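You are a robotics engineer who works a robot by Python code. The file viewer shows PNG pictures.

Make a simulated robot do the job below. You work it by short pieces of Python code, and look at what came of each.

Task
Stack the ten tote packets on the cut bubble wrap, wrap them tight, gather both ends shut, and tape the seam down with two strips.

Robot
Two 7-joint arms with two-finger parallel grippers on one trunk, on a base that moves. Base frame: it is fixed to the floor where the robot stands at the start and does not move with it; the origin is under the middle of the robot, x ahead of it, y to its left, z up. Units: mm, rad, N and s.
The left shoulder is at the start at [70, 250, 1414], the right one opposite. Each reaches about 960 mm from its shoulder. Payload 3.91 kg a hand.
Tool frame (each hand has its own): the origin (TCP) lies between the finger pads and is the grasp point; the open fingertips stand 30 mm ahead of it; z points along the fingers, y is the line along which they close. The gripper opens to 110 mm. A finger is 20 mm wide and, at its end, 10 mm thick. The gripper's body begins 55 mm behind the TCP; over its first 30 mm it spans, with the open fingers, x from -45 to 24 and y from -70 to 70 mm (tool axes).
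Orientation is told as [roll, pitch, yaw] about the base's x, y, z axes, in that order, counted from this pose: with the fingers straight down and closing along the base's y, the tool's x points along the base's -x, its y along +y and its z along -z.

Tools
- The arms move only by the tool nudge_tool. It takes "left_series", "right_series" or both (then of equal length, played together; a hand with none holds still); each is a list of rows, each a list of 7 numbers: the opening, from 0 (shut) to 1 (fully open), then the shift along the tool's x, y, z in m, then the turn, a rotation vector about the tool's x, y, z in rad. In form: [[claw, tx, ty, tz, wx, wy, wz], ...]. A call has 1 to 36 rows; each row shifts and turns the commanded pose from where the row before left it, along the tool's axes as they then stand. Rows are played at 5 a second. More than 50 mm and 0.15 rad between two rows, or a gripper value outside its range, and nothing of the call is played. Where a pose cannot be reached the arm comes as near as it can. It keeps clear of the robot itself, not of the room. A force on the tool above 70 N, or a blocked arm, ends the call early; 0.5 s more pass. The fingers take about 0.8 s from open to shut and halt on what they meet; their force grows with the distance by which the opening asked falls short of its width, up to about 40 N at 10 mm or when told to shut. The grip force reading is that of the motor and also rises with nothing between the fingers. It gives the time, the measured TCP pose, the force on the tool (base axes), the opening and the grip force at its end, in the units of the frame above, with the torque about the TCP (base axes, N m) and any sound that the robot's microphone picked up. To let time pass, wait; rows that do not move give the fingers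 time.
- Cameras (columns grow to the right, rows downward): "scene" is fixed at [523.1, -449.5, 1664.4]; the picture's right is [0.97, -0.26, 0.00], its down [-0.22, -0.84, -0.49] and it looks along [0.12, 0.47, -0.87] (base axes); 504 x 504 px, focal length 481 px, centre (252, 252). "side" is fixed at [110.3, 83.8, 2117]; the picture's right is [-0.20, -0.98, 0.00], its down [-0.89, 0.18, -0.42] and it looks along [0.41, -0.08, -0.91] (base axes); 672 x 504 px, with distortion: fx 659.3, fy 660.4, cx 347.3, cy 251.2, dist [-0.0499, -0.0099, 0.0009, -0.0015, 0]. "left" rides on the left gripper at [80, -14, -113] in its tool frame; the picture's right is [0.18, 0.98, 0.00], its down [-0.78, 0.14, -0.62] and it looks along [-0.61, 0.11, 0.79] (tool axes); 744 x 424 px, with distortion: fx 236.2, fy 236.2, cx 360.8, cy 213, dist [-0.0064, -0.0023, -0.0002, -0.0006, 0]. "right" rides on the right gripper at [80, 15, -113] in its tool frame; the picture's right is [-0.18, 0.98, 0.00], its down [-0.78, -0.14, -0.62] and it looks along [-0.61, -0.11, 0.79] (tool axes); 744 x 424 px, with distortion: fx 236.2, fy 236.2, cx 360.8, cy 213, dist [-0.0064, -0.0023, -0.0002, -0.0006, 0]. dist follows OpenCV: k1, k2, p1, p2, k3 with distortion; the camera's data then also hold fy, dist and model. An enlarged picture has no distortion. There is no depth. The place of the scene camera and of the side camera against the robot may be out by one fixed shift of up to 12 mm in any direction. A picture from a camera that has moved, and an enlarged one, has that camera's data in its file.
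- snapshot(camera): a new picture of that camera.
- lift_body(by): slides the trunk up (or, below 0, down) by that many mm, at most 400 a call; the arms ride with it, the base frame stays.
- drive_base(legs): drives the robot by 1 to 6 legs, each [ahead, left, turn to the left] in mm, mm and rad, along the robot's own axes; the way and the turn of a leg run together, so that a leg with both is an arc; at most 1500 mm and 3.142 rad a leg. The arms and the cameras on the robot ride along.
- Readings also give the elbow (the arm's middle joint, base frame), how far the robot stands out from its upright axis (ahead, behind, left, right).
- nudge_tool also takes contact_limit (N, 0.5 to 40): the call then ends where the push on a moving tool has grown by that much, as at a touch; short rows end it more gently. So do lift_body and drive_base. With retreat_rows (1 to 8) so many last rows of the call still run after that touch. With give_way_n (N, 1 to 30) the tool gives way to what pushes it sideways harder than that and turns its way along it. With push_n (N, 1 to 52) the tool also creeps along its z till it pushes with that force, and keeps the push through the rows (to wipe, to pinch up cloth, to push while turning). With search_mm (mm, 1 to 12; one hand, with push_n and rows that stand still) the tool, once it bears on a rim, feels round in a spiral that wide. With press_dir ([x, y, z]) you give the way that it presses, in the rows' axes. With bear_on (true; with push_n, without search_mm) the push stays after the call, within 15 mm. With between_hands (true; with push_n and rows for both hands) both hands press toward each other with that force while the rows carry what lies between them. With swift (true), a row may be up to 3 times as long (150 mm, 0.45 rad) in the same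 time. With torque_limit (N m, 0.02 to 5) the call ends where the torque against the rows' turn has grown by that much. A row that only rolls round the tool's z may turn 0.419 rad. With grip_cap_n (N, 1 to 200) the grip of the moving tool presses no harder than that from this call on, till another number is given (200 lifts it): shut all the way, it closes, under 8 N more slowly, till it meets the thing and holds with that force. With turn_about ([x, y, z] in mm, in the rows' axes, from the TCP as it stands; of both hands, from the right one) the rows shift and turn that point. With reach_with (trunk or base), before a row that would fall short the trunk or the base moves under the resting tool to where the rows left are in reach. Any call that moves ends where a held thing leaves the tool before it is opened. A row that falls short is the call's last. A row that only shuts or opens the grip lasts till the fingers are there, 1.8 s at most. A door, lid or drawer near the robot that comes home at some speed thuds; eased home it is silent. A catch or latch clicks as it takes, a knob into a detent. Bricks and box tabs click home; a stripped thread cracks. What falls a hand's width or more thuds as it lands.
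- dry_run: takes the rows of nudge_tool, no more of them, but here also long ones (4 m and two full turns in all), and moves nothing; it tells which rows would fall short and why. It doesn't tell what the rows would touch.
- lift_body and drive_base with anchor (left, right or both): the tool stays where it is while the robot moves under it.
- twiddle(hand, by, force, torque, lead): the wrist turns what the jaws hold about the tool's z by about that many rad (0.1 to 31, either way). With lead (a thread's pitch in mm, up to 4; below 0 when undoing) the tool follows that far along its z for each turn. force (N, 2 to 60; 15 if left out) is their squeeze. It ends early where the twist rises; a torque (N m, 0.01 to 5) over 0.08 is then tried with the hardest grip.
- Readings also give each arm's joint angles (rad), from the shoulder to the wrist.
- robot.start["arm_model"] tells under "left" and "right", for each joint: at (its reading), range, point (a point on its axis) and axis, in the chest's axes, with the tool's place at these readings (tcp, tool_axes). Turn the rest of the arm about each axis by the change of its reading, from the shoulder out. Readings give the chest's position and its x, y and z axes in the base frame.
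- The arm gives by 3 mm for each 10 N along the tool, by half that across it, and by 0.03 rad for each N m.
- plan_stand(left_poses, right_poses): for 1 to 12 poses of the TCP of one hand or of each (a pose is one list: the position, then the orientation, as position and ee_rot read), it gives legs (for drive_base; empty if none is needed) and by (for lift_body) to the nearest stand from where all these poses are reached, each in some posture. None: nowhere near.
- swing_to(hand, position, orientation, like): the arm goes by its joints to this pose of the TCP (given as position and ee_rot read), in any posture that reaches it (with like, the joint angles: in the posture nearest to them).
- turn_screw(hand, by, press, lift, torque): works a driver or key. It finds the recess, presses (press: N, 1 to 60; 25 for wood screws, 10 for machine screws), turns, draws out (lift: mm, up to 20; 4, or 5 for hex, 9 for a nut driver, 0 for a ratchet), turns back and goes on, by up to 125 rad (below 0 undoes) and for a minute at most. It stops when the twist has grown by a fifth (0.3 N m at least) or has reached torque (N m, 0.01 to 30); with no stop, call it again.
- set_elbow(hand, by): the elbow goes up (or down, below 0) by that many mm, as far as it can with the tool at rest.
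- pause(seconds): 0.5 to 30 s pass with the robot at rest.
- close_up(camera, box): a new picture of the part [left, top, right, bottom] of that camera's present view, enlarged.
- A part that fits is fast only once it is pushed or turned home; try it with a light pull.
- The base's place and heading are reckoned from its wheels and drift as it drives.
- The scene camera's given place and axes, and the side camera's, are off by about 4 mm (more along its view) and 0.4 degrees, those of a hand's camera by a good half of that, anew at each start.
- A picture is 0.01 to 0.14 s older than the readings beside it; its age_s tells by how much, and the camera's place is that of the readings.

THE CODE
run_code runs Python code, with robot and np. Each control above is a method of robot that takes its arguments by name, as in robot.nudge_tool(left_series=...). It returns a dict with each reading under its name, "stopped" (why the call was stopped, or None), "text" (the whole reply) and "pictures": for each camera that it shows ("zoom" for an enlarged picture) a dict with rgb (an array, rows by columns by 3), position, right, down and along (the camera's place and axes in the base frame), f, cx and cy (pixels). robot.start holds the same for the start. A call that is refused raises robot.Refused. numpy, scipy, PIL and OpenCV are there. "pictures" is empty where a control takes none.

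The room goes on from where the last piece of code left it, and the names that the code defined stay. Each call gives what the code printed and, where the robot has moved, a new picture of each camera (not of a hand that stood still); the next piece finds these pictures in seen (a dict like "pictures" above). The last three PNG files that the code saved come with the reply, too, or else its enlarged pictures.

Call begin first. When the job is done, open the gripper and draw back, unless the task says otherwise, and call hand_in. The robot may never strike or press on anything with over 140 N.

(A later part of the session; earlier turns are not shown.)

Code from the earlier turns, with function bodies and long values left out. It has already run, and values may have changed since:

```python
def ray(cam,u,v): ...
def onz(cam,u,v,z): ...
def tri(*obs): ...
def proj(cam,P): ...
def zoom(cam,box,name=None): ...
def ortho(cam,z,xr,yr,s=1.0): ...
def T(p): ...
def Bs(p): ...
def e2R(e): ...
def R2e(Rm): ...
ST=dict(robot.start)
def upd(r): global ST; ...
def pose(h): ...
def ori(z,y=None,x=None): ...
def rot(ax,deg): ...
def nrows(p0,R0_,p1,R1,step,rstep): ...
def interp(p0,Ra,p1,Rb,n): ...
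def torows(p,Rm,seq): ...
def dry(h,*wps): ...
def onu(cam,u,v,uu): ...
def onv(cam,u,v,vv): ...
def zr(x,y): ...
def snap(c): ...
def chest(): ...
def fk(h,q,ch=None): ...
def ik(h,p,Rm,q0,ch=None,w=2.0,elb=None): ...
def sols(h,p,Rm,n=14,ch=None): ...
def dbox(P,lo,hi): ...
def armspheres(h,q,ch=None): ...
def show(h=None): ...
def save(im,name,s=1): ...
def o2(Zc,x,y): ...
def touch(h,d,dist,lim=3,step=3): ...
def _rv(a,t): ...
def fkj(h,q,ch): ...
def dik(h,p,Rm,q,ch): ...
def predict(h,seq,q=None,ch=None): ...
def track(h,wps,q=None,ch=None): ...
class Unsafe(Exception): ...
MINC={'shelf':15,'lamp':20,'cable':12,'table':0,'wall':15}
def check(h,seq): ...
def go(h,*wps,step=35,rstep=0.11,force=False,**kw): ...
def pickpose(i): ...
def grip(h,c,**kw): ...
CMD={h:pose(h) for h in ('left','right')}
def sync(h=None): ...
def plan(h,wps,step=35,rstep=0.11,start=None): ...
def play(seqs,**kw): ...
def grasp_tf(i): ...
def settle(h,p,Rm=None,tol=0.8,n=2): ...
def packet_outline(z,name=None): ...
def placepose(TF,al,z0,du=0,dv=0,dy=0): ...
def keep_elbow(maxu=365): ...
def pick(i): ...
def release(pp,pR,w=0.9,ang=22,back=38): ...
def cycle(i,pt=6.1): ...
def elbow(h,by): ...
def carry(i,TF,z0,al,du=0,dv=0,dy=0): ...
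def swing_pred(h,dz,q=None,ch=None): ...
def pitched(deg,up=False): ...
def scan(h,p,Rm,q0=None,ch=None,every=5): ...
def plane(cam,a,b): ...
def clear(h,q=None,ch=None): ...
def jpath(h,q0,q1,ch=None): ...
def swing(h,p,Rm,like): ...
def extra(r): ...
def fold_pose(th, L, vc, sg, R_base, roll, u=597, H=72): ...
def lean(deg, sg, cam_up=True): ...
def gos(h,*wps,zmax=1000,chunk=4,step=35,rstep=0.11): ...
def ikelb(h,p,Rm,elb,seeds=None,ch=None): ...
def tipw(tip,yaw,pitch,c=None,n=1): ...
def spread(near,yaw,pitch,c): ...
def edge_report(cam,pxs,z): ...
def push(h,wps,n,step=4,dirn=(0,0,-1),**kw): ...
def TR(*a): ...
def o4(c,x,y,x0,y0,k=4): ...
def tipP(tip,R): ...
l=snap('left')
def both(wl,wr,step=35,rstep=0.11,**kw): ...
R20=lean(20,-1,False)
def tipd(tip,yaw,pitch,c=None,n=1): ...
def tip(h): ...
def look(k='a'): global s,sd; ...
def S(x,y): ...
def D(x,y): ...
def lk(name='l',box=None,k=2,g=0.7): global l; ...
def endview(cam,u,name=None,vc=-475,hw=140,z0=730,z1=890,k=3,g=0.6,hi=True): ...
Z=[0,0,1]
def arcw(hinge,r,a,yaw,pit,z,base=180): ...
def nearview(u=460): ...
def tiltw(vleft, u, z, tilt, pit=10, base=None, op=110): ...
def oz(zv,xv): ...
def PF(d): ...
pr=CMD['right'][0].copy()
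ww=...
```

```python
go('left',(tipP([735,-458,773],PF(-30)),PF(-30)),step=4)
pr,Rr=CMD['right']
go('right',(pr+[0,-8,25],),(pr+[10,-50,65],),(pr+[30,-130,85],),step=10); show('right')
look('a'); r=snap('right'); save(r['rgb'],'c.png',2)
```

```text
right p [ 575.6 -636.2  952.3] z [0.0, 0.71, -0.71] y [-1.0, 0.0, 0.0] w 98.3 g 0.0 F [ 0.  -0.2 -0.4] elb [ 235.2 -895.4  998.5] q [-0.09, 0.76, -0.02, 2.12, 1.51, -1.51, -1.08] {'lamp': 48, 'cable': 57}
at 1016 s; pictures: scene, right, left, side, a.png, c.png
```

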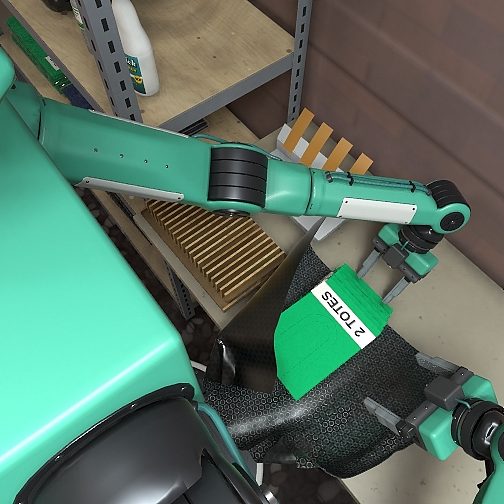

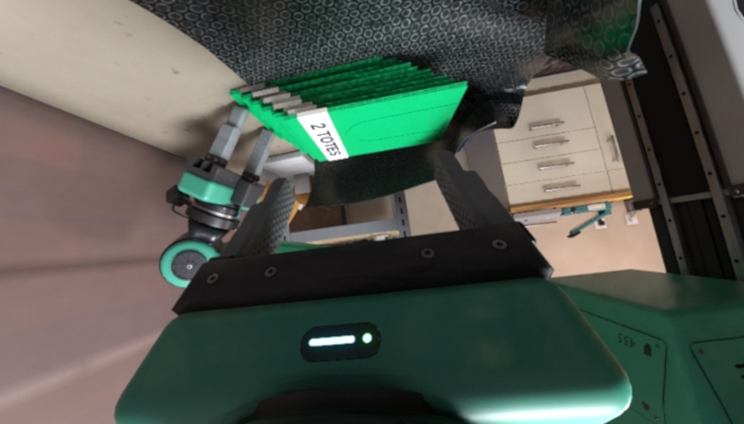

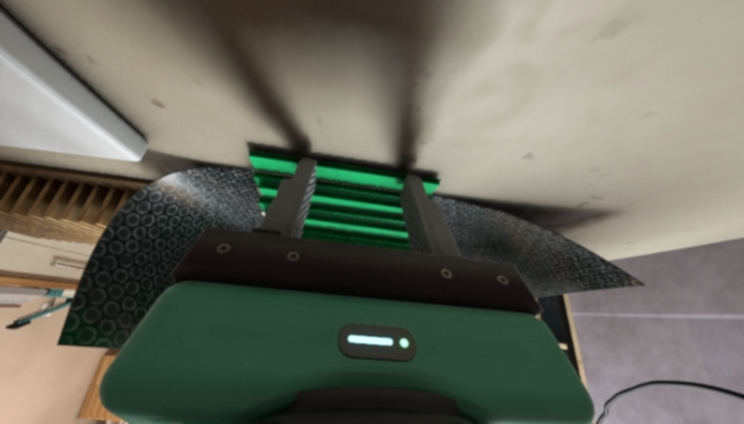

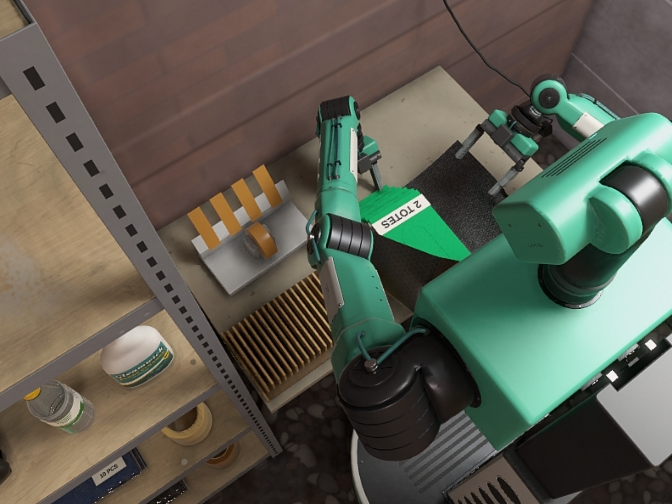

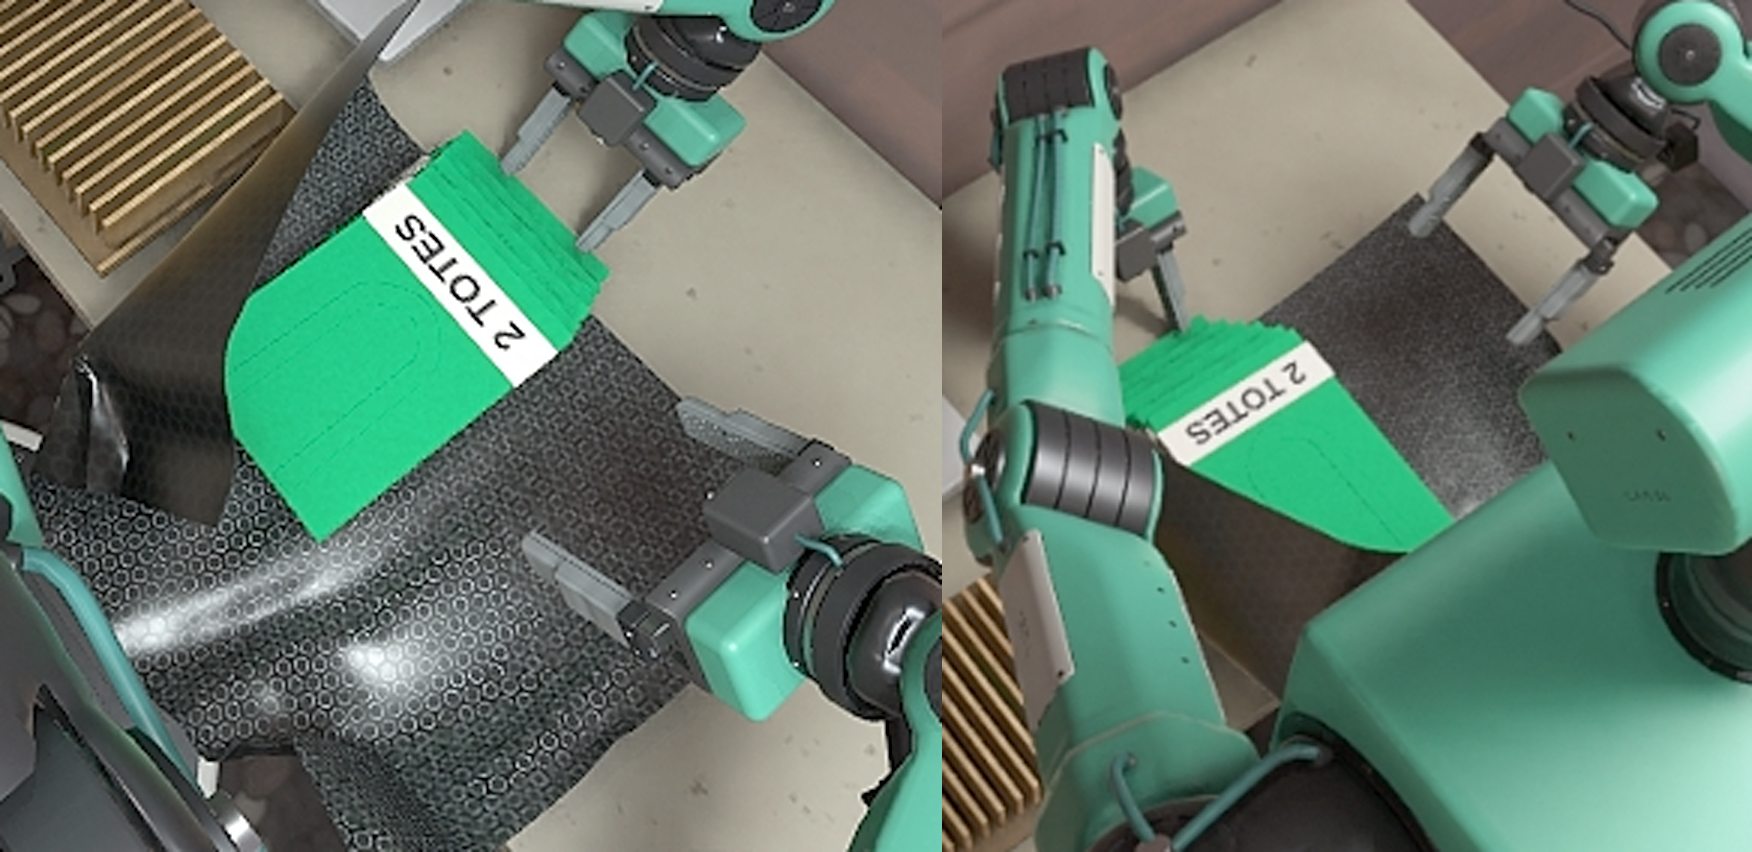

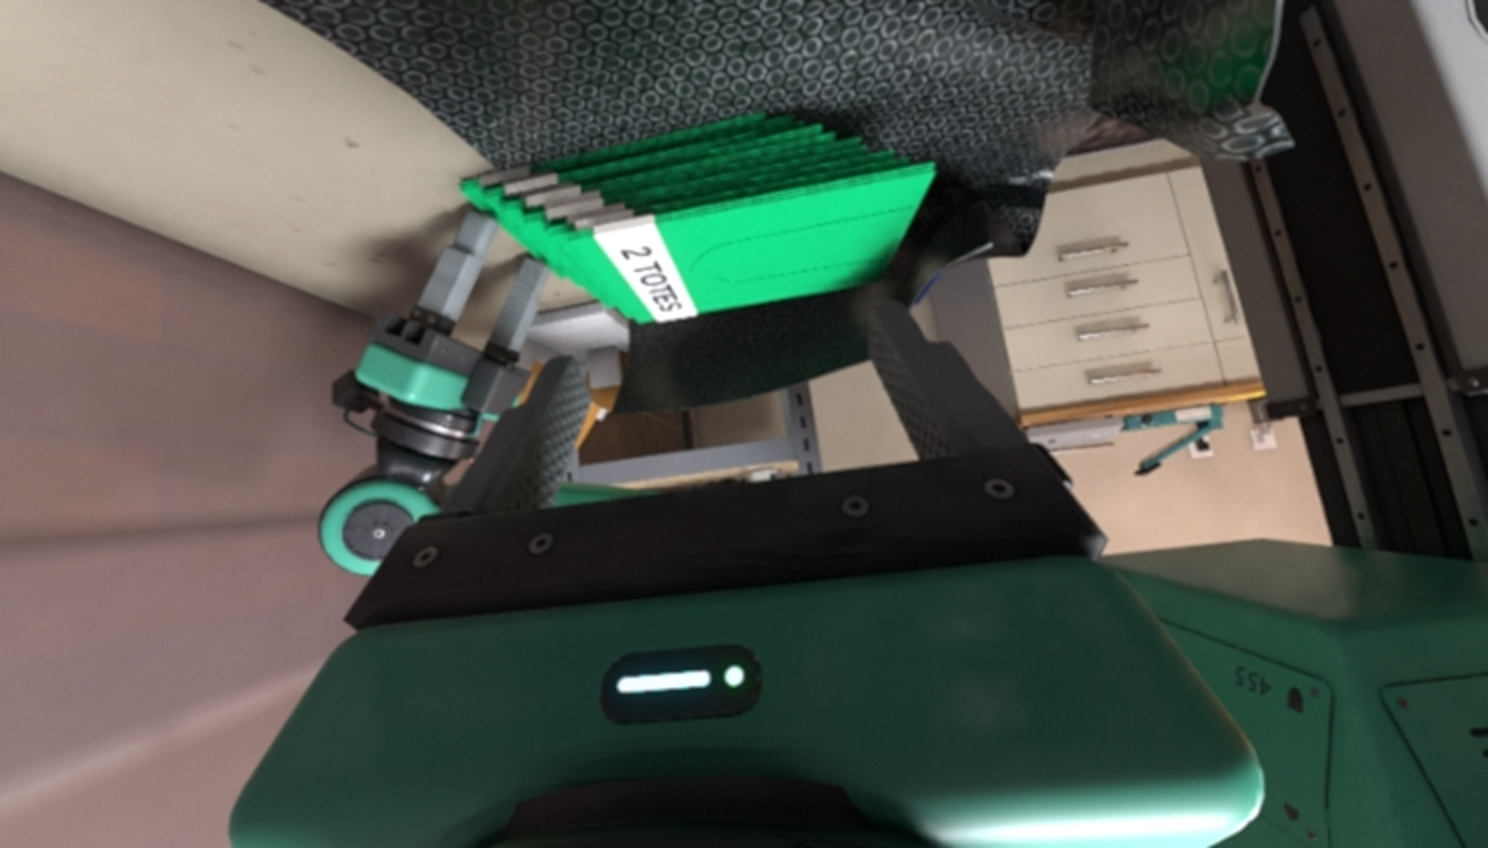

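```python
print('top NR',T(onz(*S(320,541),833)),'top FR',T(onz(*S(574,340),833)),'bottom FL',T(onz(*S(467,131),770)),'FR',T(onz(*S(610,270),770)))
print('rim R',T(onz(*S(597,315),763)),T(onz(*S(680,400),765)),'rim L',T(onz(*S(418,150),763)),'corner',T(onz(*D(1421,194),790)))
print('Lflap far corner',TR(o2(r,613,412),(seen['left'],57,345)))
R15=lean(15,-1,False)
q=track('right',[(tipP([556,-590,860],R15),R15),(tipP([556,-562,767],R15),R15),(tipP([660,-562,767],R15),R15)])
q=track('left',[(tipP([730,-452,767],PF(0)),PF(0))])
```

```text
top NR [ 462.7 -533.7  833. ] top FR [ 660.3 -541.4  833. ] bottom FL [ 741.9 -381.5  770. ] FR [ 742.4 -516.4  770. ]
rim R [ 715.7 -532.   763. ] [ 713.6 -605.1  765. ] rim L [ 708.2 -368.8  763. ] corner [ 709.6 -714.7  790. ]
Lflap far corner (array([ 721.9, -316.3,  887.5]), array([2., 2.]))
   [ 556.  -597.8  889. ] err 0.0 [0.07, 0.73, -0.44, 2.22, 0.91, -1.67, -0.79] elb [ 282.7 -881.1  984.4] wr [ 556.  -646.9 1072.5] {'lamp': 45, 'cable': 62}
   [ 556.  -569.8  796. ] err 0.0 [0.02, 0.64, -0.55, 2.04, 0.74, -1.5, -0.86] elb [ 267.  -849.9  958.7] wr [ 556.  -618.9  979.5] {'lamp': 79, 'cable': 93, 'table': 82}
   [ 660.  -569.8  796. ] err 0.0 [0.25, 0.54, -0.57, 1.78, 0.8, -1.54, -0.97] elb [ 347.1 -815.4  951.8] wr [ 660.  -619.   979.5] {'lamp': 116, 'cable': 101, 'table': 82}
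   [ 730. -452.  797.] err 0.2 [0.64, -0.07, -0.94, 1.2, 0.47, -1.65, -2.24] elb [ 493.3 -167.1  976.1] wr [ 730.1 -451.9  987. ] {'table': 83, 'wall': 48, 'shelf': 107}
at 1016 s; pictures: none, as the robot has not moved
```

```python
show('left'); show('right')
look('a')
s=snap('scene'); save(s,'s.png',2)
import inspect
```

```text
left p [ 751.  -457.4  799.6] z [-0.5, 0.0, -0.86] y [0.0, -1.0, -0.0] w 60.4 g 0.1 F [0.1 0.1 0. ] elb [ 547.9 -253.4 1062.2] q [0.9, -0.3, -0.77, 0.48, 0.74, -1.78, -2.51] {'table': 75, 'wall': 38}
right p [ 575.6 -636.2  952.3] z [0.0, 0.71, -0.71] y [-1.0, 0.0, 0.0] w 98.3 g 0.0 F [ 0.  -0.2 -0.4] elb [ 235.2 -895.4  998.5] q [-0.09, 0.76, -0.02, 2.12, 1.51, -1.51, -1.08] {'lamp': 48, 'cable': 57}
at 1016 s; pictures: a.png, s.png
```

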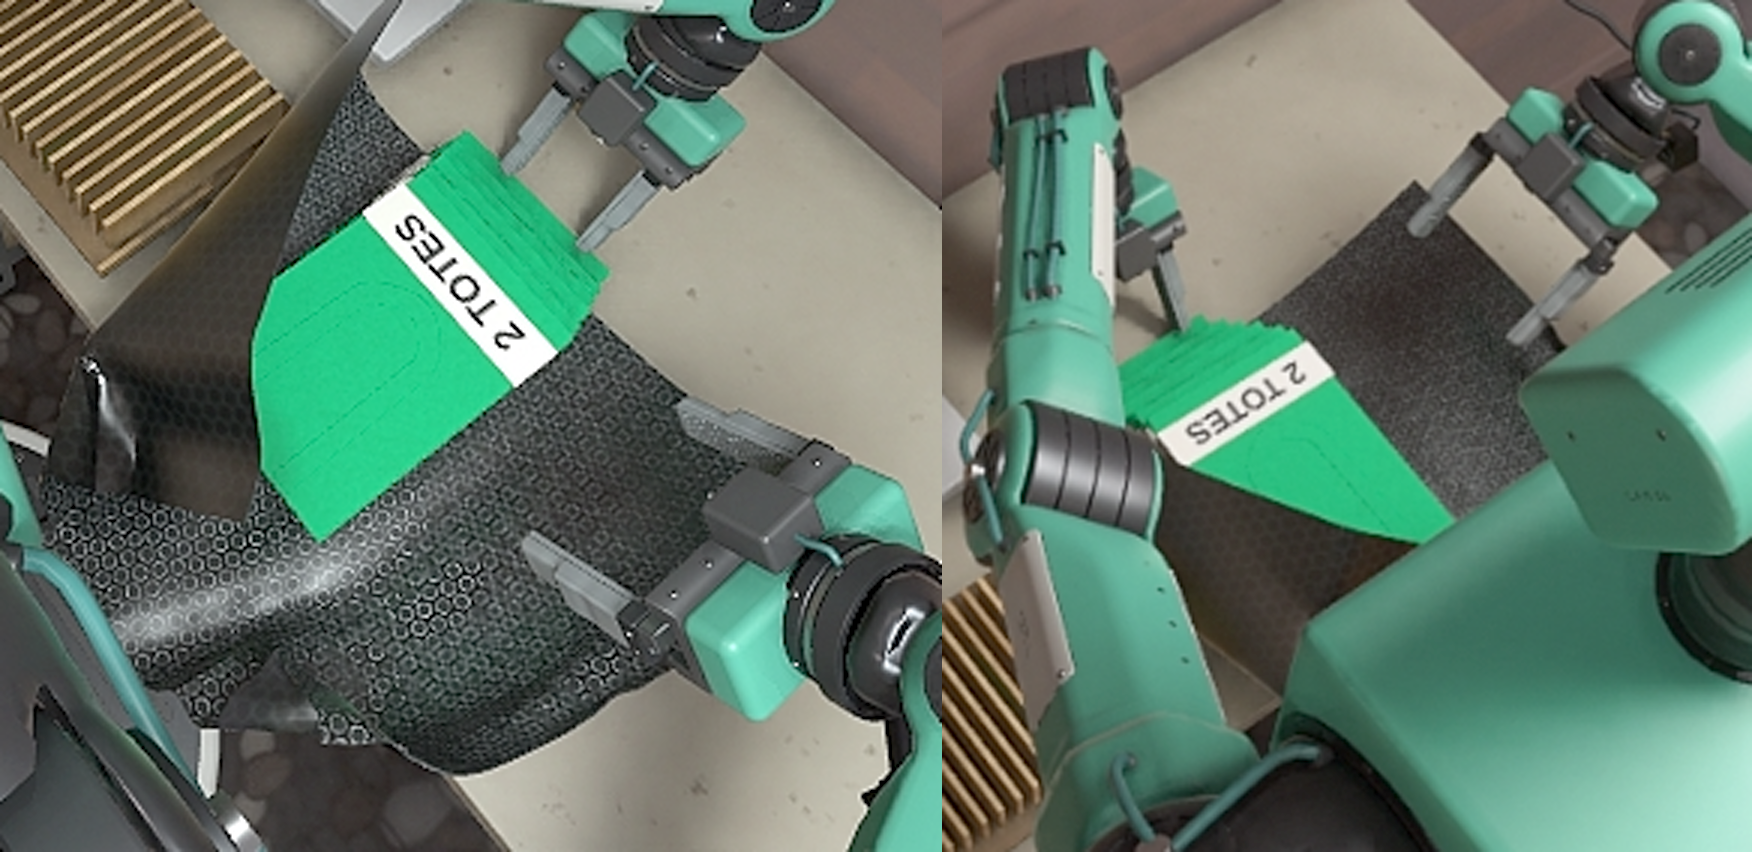

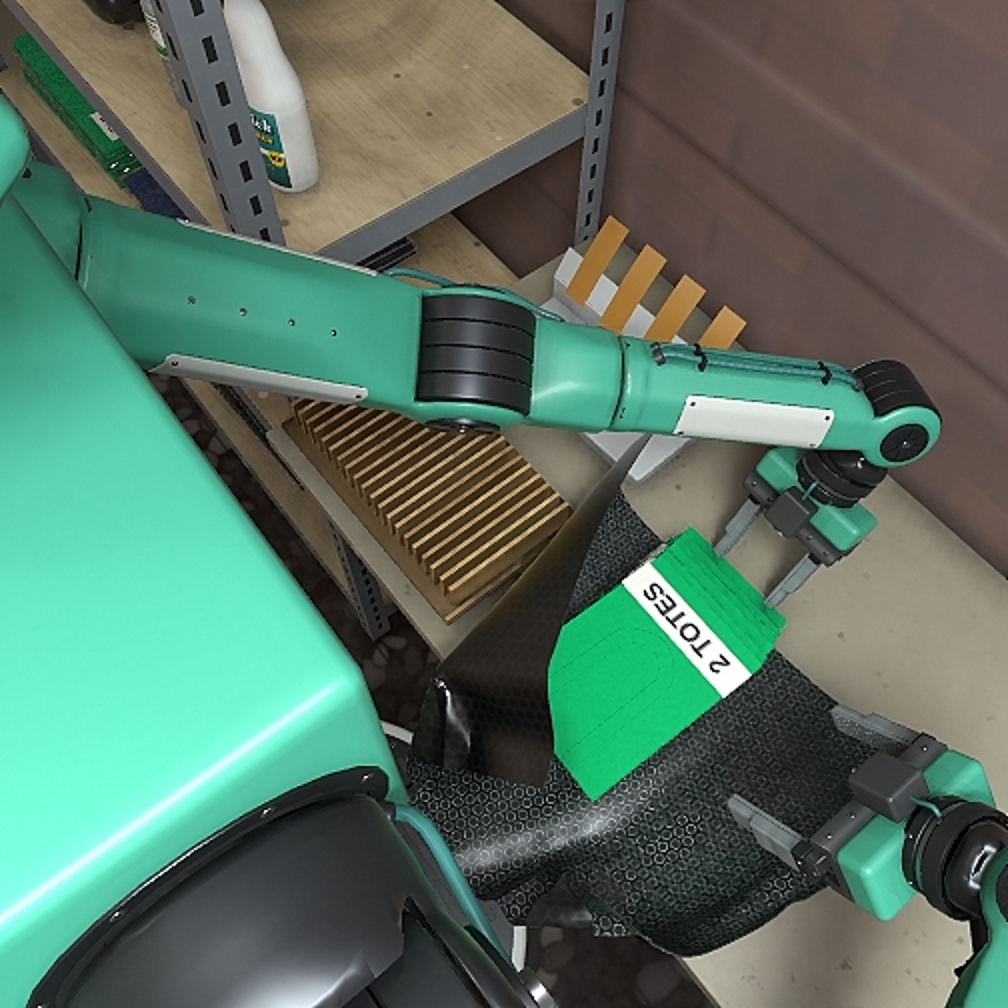

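```python
lk('l')
zoom('scene',[300,240,420,360],'z.png')
```

```text
at 1016 s; pictures: l.png, z.png
```

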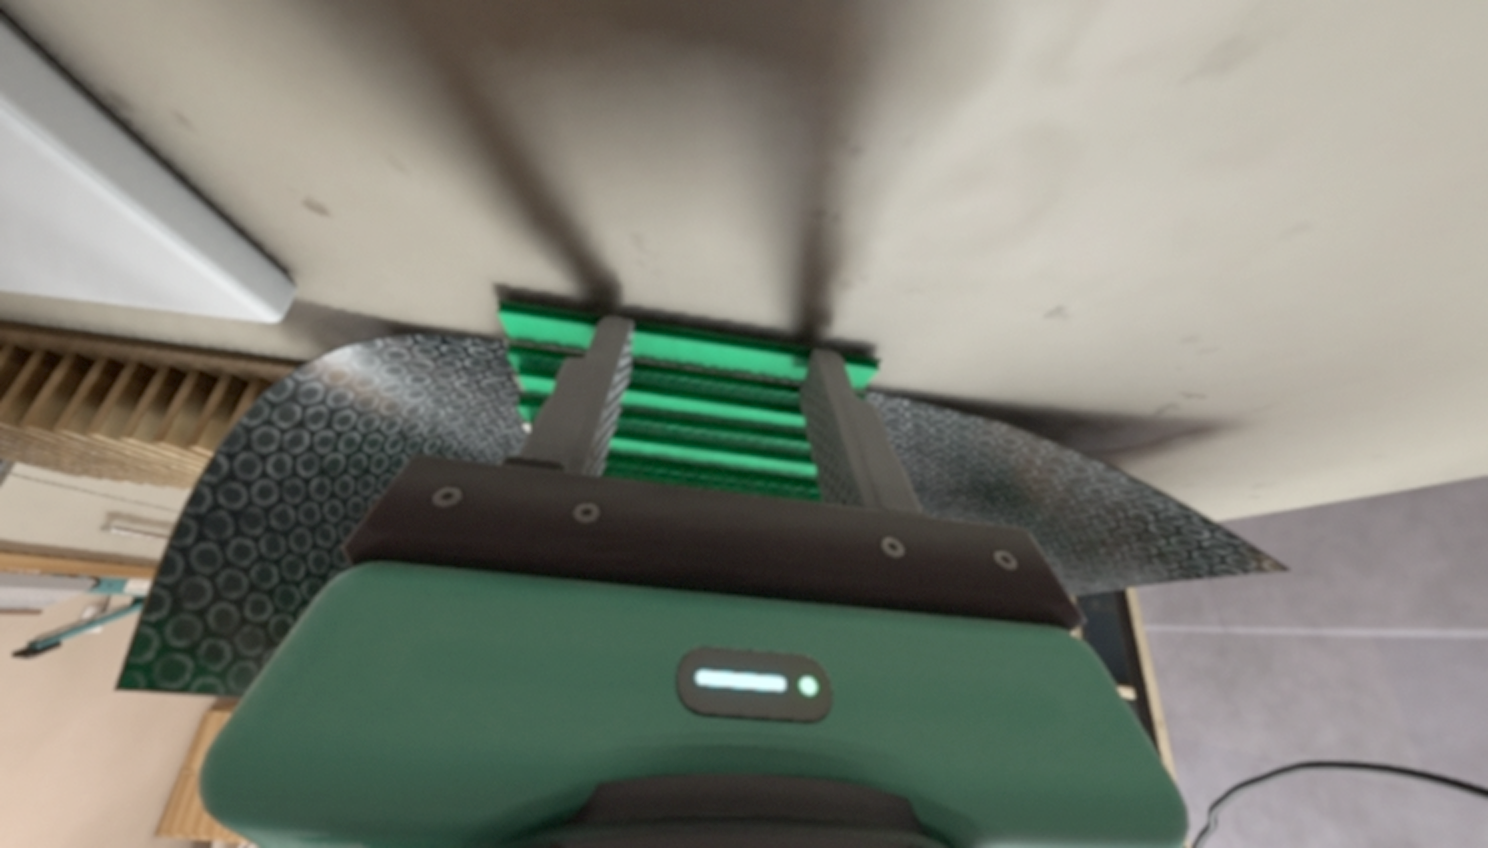

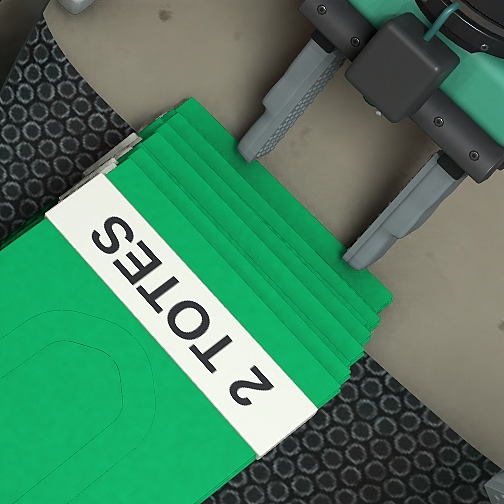

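```python
zz=zoom('scene',[300,240,420,360],'z.png')
print(TR(o2(l,499,303),(zz,190,98)), TR(o2(l,878,364),(zz,393,298)))
for p in [(499,303),(878,364)]: print(T(onz(*o2(l,*p),770)))
print('rim',T(onz(zz,365,355,763)),T(onz(zz,490,460,763)),T(onz(zz,135,128,763)))
print('top far',T(onz(zz,318,408,833)),T(onz(zz,108,173,833)))
print('top near right',T(onz(*S(322,541),833)))
print(tip('left'))
print(MINC)
```

```text
(array([ 740.9, -383. ,  770.7]), array([1.4, 1.4])) (array([ 740.7, -516.4,  768.7]), array([2.7, 2.7]))
[ 740.2 -384.1  770. ]
[ 741.9 -512.8  770. ]
rim [ 713.2 -529.6  763. ] [ 720.3 -600.9  763. ] [ 712.  -374.4  763. ]
top far [ 647.2 -540.9  833. ] [ 654.  -402.7  833. ]
top near right [ 463.5 -534.4  833. ]
[ 735.9 -457.4  773.7]
{'shelf': 15, 'lamp': 20, 'cable': 12, 'table': 0, 'wall': 15}
at 1016 s; pictures: z.png
```

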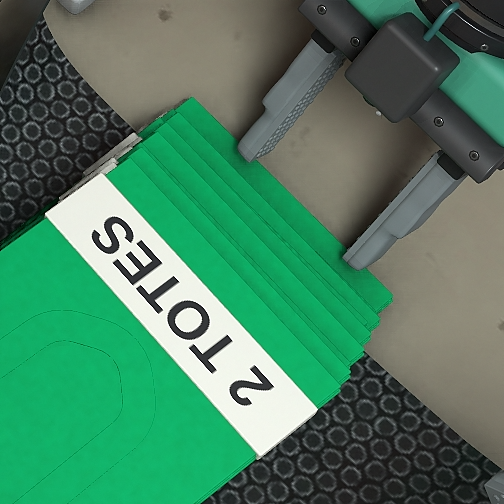

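```python
R0=PF(0)
wl=[(tipP([748,-455,785],PF(-25)),PF(-25),0.7),(tipP([760,-450,785],R0),R0,0.7),(tipP([757,-450,766.5],R0),R0,0.7)]
track('left',wl)
wr=[(tipP([560,-600,870],R15),R15,0.9),(tipP([560,-572,800],R15),R15,0.9)]
track('right',wr)
print(R15, R20)
```

```text
[ 760.7 -455.   812.2] err 0.1 [0.87, -0.26, -0.79, 0.61, 0.72, -1.78, -2.47] elb [ 547.9 -238.5 1052. ] wr [ 841.  -454.9  984.4] {'table': 94, 'wall': 31}
   [ 760. -450.  815.] err 0.1 [0.71, -0.09, -0.92, 1.13, 0.5, -1.65, -2.28] elb [ 512.7 -174.3  993.7] wr [ 760.1 -449.9 1005. ] {'table': 97, 'wall': 40, 'shelf': 109}
   [ 757.  -450.   796.5] err 0.0 [0.69, -0.1, -0.93, 1.1, 0.49, -1.61, -2.28] elb [ 508.  -175.6  989.8] wr [ 757.1 -449.9  986.5] {'shelf': 111, 'table': 85, 'wall': 77}
   [ 560.  -607.8  899. ] err 0.0 [0.08, 0.75, -0.41, 2.22, 0.95, -1.68, -0.79] elb [ 285.4 -888.2  991. ] wr [ 560.  -656.9 1082.5] {'lamp': 41, 'cable': 60}
   [ 560.  -579.8  829. ] err 0.0 [0.04, 0.67, -0.52, 2.1, 0.8, -1.56, -0.84] elb [ 274.8 -861.1  967.5] wr [ 560.  -628.9 1012.5] {'lamp': 69, 'cable': 82, 'table': 115}
[[-0.  -1.   0. ]
 [-1.   0.   0.3]
 [-0.3  0.  -1. ]] [[ 0.  -1.   0. ]
 [-0.9  0.   0.3]
 [-0.3 -0.  -0.9]]
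at 1016 s; pictures: none, as the robot has not moved
```

```python
elbow('right',-25)
both(wl,wr)
r=touch('right',-Z,45,lim=6,step=5);print(r['stopped'])
show('left');show('right');print(tip('left'),tip('right'))
look('a');lk('l')
```

```text
Traceback (most recent call last):
  File "code176", line 3, in <module>
    r=touch('right',-Z,45,lim=6,step=5);print(r['stopped'])
                    ^^
TypeError: bad operand type for unary -: 'list'
at 1020 s; pictures: scene, right, left, side
```

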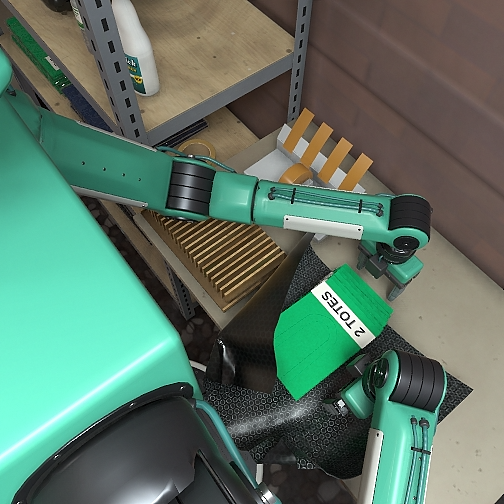

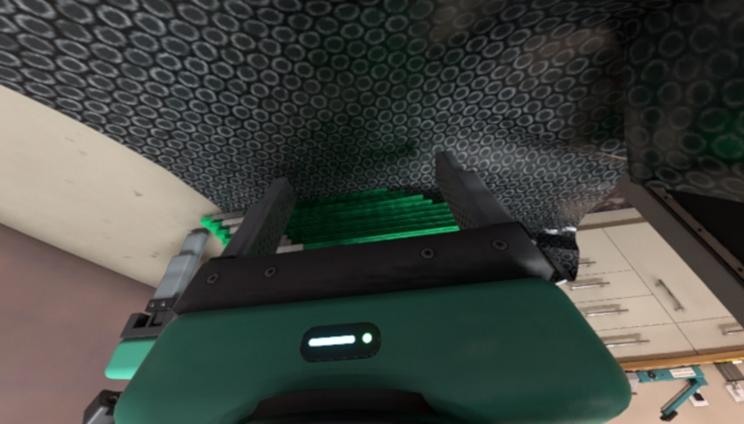

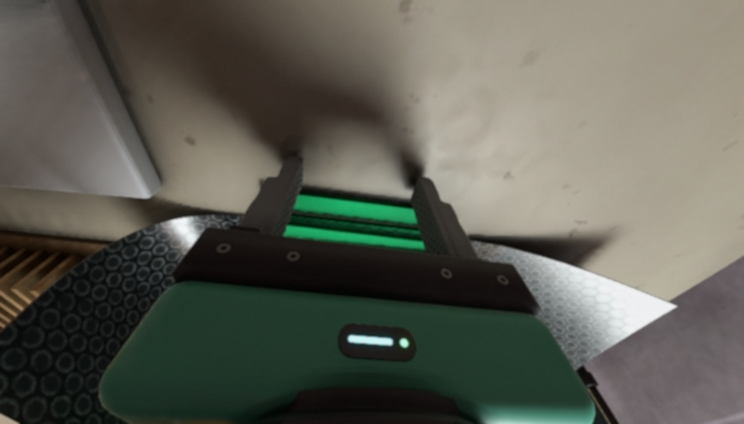

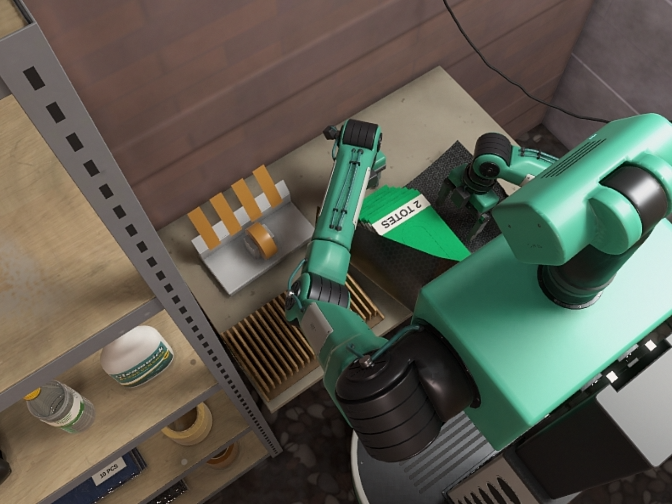

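```python
DN=(0,0,-1)
go('right',(tipP([560,-562,778],R15),))
go('left',(tipP([753,-450,766.5],R0),))
r=touch('right',DN,22,lim=6,step=4);print(r['stopped'],tip('right'))
p,_=pose('right')
r=push('right',[(p,None,None,3),(p+[35,0,0],)],12,step=5);print(r['stopped'])
show('left');show('right');print(tip('left'),tip('right'))
look('a');lk('l')
```

```text
MSG ["stopped in row 6 (right hand): the force on the tool changed by as much as was asked; the commanded pose now lies on the row's line, as far along as the tool got"]
stopped in row 6 (right hand): the force on the tool changed by as much as was asked; the commanded pose now lies on the row's line, as far along as the tool got [ 562.2 -560.3  766. ]
None
left p [ 756.  -446.5  797.4] z [-0.01, -0.01, -1.0] y [0.0, 1.0, -0.01] w 76.9 g 0.0 F [0.  0.  0.6] elb [ 504.  -171.2  983.7] q [0.68, -0.09, -0.93, 1.12, 0.49, -1.62, -2.28] {'shelf': 108, 'table': 87, 'wall': 82}
right p [ 529.2 -566.   794.5] z [0.0, 0.26, -0.97] y [1.0, -0.0, 0.0] w 98.1 g 0.0 F [ 2.8 -0.7 13.5] elb [ 234.3 -838.7  953.2] q [-0.09, 0.6, -0.49, 2.1, 0.68, -1.53, -0.89] {'lamp': 117, 'table': 81}
[ 755.8 -446.7  767.4] [ 529.3 -558.2  765.5]
at 1028 s; pictures: scene, right, left, side, a.png, l.png
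```

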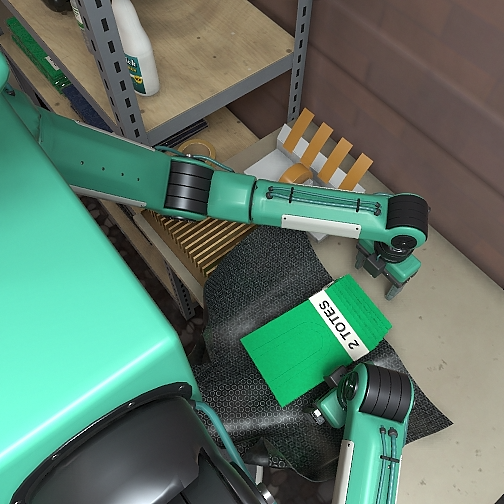

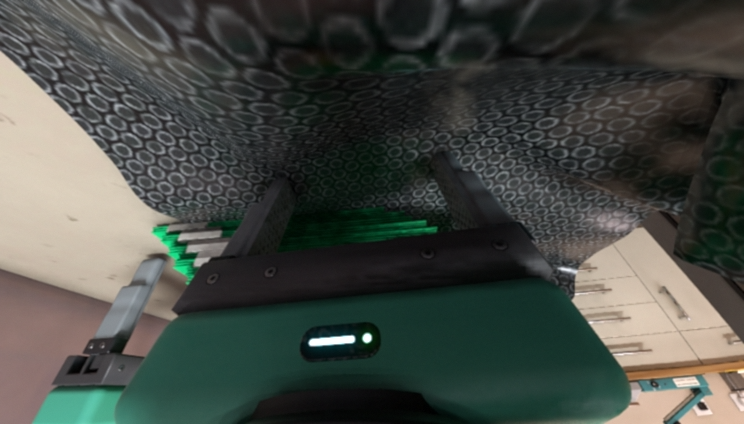

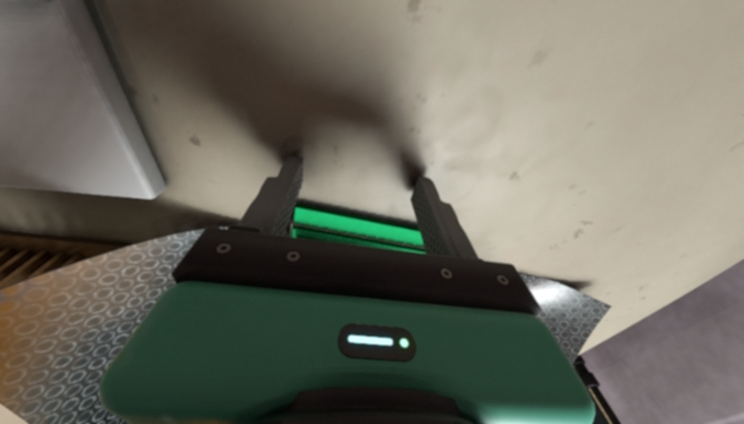

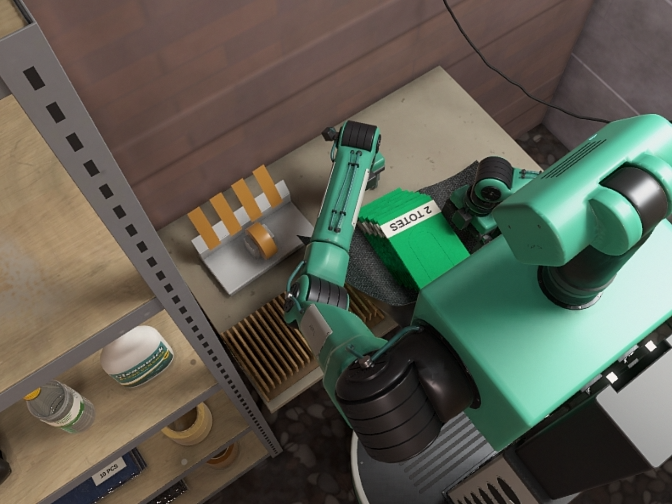

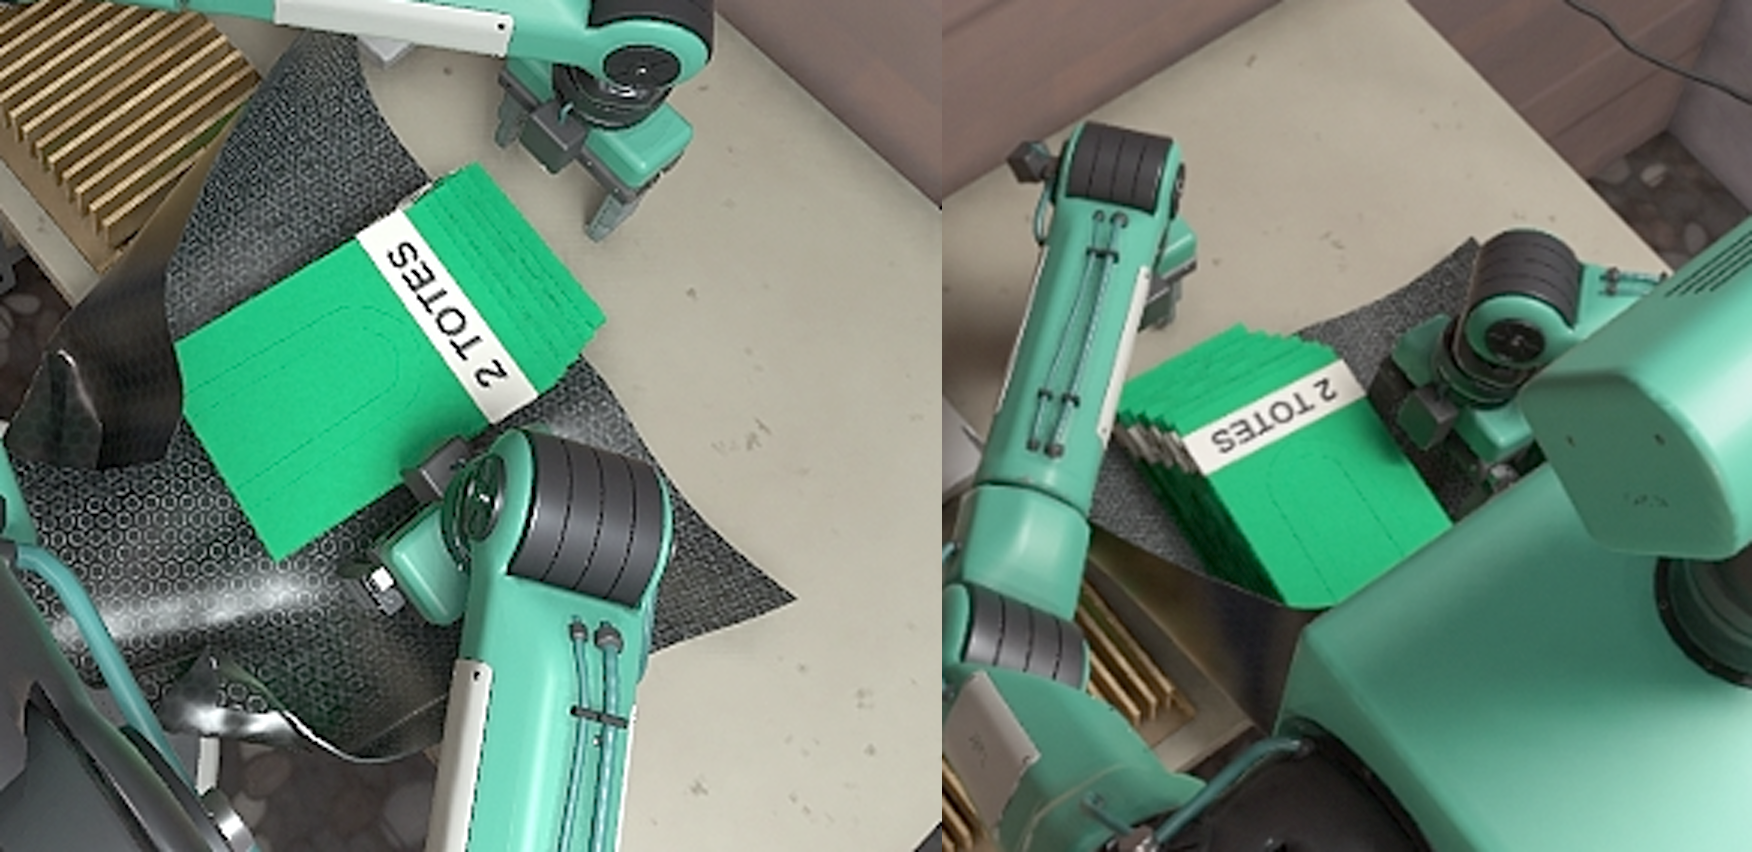

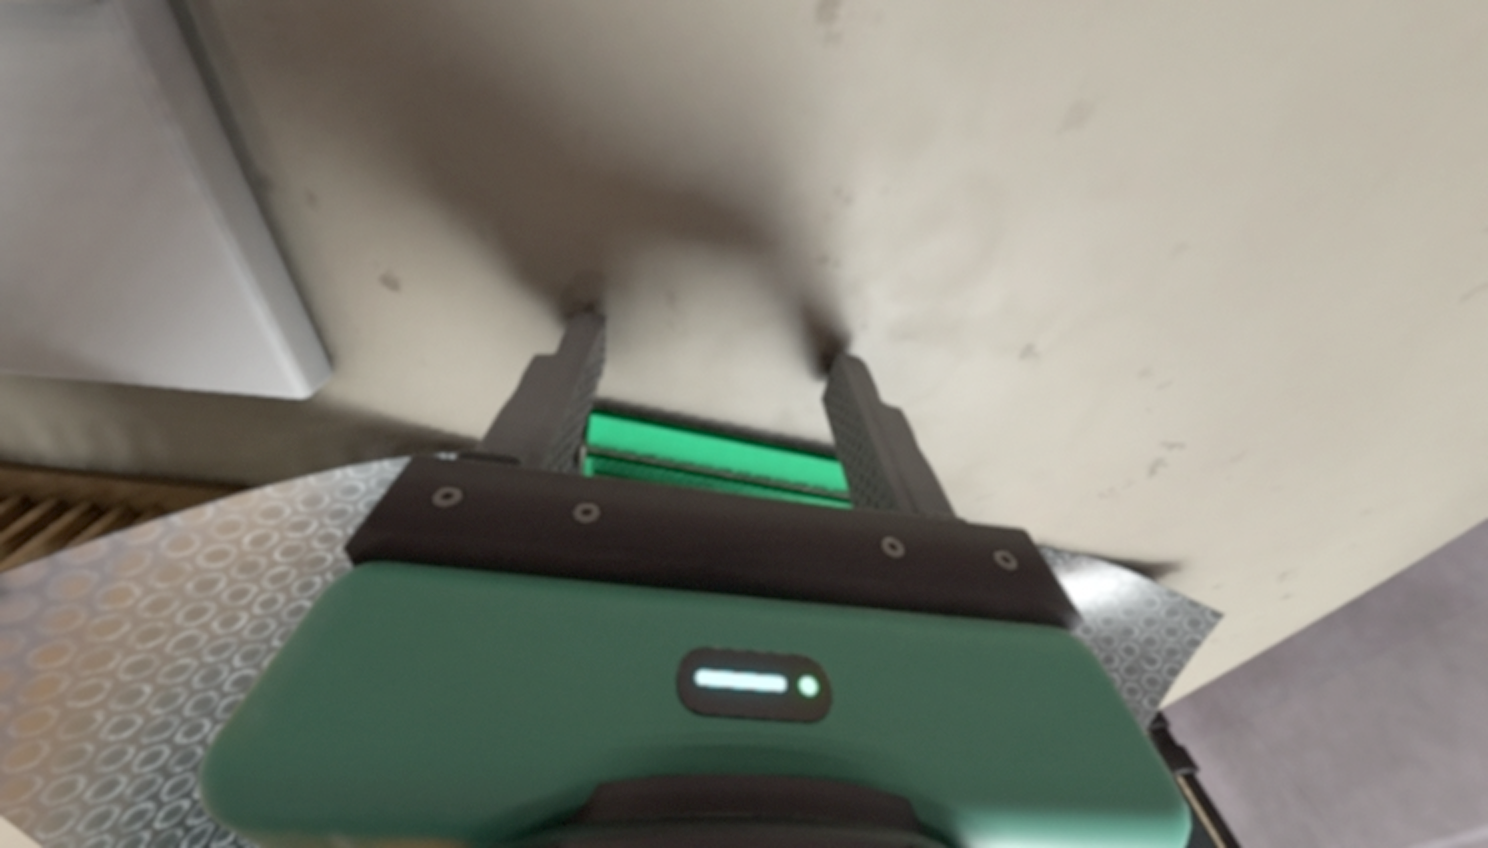

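```python
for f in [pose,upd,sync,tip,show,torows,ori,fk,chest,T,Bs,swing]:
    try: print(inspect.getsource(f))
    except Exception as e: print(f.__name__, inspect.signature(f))
import types
used=set()
for k,v in list(globals().items()):
    if isinstance(v,types.FunctionType) and v.__globals__ is globals():
        def names(c):
            out=set(c.co_names)
            for x in c.co_consts:
                if isinstance(x,types.CodeType): out|=names(x)
            return out
        used|=names(v.__code__)
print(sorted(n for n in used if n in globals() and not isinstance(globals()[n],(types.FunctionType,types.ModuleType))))
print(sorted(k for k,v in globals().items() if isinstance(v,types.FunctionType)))
```

```text
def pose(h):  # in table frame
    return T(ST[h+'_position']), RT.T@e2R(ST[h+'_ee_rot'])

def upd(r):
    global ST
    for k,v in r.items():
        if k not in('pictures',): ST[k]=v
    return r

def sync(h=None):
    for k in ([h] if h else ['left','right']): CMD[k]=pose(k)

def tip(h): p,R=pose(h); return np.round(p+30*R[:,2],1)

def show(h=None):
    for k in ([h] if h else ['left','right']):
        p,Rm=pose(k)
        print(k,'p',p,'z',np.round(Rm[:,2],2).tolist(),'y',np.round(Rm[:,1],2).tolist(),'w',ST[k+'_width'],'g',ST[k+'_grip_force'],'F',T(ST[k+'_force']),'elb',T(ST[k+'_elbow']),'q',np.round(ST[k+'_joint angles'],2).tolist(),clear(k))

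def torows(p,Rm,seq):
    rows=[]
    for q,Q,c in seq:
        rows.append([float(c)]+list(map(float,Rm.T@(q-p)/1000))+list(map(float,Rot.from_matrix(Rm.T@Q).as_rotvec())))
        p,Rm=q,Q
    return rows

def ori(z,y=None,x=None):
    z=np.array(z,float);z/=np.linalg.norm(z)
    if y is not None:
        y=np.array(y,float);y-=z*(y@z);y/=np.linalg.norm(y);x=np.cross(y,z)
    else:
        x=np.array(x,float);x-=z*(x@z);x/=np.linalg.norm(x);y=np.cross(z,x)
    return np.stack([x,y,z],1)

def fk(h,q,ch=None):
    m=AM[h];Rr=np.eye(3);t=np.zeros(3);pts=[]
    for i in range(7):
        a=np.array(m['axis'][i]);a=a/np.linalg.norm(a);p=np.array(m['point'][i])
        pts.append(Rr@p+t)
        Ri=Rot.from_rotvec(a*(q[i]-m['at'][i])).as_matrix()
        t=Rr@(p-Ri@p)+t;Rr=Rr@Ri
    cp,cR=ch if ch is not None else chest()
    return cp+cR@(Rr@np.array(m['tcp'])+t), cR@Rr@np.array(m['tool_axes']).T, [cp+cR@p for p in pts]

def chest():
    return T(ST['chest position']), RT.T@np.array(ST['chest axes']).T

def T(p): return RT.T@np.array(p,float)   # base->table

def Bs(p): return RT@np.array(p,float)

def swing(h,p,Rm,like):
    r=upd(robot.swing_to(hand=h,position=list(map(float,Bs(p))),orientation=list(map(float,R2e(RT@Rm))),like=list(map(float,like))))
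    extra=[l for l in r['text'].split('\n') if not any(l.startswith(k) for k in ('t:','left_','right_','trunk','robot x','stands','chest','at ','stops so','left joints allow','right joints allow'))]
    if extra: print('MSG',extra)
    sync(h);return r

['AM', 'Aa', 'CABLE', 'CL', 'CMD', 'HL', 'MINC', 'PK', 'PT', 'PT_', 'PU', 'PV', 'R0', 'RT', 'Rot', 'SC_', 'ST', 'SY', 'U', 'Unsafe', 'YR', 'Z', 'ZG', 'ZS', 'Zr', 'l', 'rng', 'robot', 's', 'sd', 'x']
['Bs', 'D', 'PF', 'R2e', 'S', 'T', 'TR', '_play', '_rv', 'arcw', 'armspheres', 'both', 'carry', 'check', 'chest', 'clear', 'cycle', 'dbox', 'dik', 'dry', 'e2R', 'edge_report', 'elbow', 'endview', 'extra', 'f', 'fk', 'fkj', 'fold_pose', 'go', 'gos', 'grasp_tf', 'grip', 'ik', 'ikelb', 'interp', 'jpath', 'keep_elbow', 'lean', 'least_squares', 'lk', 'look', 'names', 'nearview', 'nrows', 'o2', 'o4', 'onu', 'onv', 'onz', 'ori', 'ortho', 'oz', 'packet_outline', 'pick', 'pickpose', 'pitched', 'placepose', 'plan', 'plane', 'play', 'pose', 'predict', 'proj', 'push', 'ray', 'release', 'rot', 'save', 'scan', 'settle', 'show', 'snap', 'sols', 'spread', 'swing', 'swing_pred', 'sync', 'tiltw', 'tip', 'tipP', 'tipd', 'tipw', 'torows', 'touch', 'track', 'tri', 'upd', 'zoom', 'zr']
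at 1028 s; pictures: none, as the robot has not moved
```

```python
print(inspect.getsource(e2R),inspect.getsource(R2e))
R0=np.diag([-1.,1.,-1.])
for h in ('left','right'):
    print(pose(h)[1], fk(h,ST[h+'_joint angles'])[1])
sync(); show()
RF0=PF(0)
print(T(onz(*S(476,163),770)),T(onz(*S(606,322),770)),'top',T(onz(*S(177,343),833)),T(onz(*S(277,562),833)),T(onz(*S(541,394),833)),'rim',T(onz(*S(582,356),763)),T(onz(*S(430,182),763)),T(onz(*S(797,600),775)))
```

```text
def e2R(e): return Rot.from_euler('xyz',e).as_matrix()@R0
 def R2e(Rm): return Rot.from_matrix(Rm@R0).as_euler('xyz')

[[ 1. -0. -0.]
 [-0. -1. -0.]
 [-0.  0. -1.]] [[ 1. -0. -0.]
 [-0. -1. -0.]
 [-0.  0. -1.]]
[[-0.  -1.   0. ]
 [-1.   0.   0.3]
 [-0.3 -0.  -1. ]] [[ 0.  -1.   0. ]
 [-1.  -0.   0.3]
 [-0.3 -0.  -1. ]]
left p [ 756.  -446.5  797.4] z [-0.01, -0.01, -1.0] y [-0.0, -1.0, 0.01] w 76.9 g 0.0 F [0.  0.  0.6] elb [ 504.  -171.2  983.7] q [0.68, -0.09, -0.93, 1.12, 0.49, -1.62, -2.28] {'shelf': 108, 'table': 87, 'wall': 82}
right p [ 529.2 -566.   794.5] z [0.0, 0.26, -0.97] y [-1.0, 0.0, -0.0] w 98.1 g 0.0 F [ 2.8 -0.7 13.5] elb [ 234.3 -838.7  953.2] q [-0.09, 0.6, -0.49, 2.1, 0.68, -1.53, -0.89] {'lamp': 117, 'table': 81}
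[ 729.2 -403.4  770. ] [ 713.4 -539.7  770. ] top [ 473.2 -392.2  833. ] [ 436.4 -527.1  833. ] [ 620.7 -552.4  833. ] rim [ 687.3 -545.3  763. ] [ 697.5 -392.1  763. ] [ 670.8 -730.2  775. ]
at 1028 s; pictures: none, as the robot has not moved
```

```python
go('left',(tipP([753,-452,766],RF0),RF0))
p,_=pose('right')
r=push('right',[(p,None,None,2),(p+[45,0,0],)],16,step=5);print(r['stopped'])
show('left');show('right');print(tip('left'),tip('right'),T(ST['right_torque']) if 'right_torque' in ST else ST.keys())
look('a');lk('l')
```

```text
None
left p [ 751.5 -451.5  795.1] z [-0.0, 0.0, -1.0] y [-0.0, -1.0, -0.0] w 76.9 g 0.0 F [ 0.8 -0.2 -0.6] elb [ 503.9 -175.5  987.5] q [0.68, -0.1, -0.94, 1.11, 0.48, -1.62, -2.27] {'shelf': 111, 'table': 84, 'wall': 84}
right p [ 571.5 -566.   792.6] z [-0.0, 0.26, -0.97] y [-1.0, -0.01, 0.0] w 98.2 g 0.0 F [-3.5 -0.6 16.2] elb [ 267.  -822.1  944.3] q [0.02, 0.57, -0.5, 2.0, 0.72, -1.55, -0.93] {'table': 81}
[ 751.4 -451.5  765.1] [ 571.4 -558.3  763.6] dict_keys(['stopped', 'text', 't', 'left_position', 'left_ee_rot', 'left_force', 'left_moment', 'left_width', 'left_grip_force', 'left_joint angles', 'left_elbow', 'right_position', 'right_ee_rot', 'right_force', 'right_moment', 'right_width', 'right_grip_force', 'right_joint angles', 'right_elbow', 'trunk travel left (down, up)', 'robot x, y, heading', 'stands out', 'chest position', 'chest axes', 'pictures', 'arm_model', "right joints allow a turn about the tool's z of", "left joints allow a turn about the tool's z of", 'stopped in row 3 (left hand)', 'the left forearm leant on something, up to 14 N', 'stops so far', 'stopped in leg 2', 'stopped in row 9 (right hand)', 'stopped in row 7 (right hand)', 'left_mean force', 'right_mean force', 'stopped in row 9 (left hand)', 'stopped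 in row 8 (right hand)', 'stopped in row 5 (right hand)', 'stopped in row 6 (right hand)', 'left hand out of reach, approached as far as the arm can', 'stopped in row 12 (left hand)', 'right hand out of reach, approached as far as the arm can', 'stopped in row 6 (left hand)', 'stopped in row 3 (right hand)', 'stopped in row 8 (left hand)', 'stopped in row 10 (right hand)'])
at 1038 s; pictures: scene, right, left, side, a.png, l.png
```

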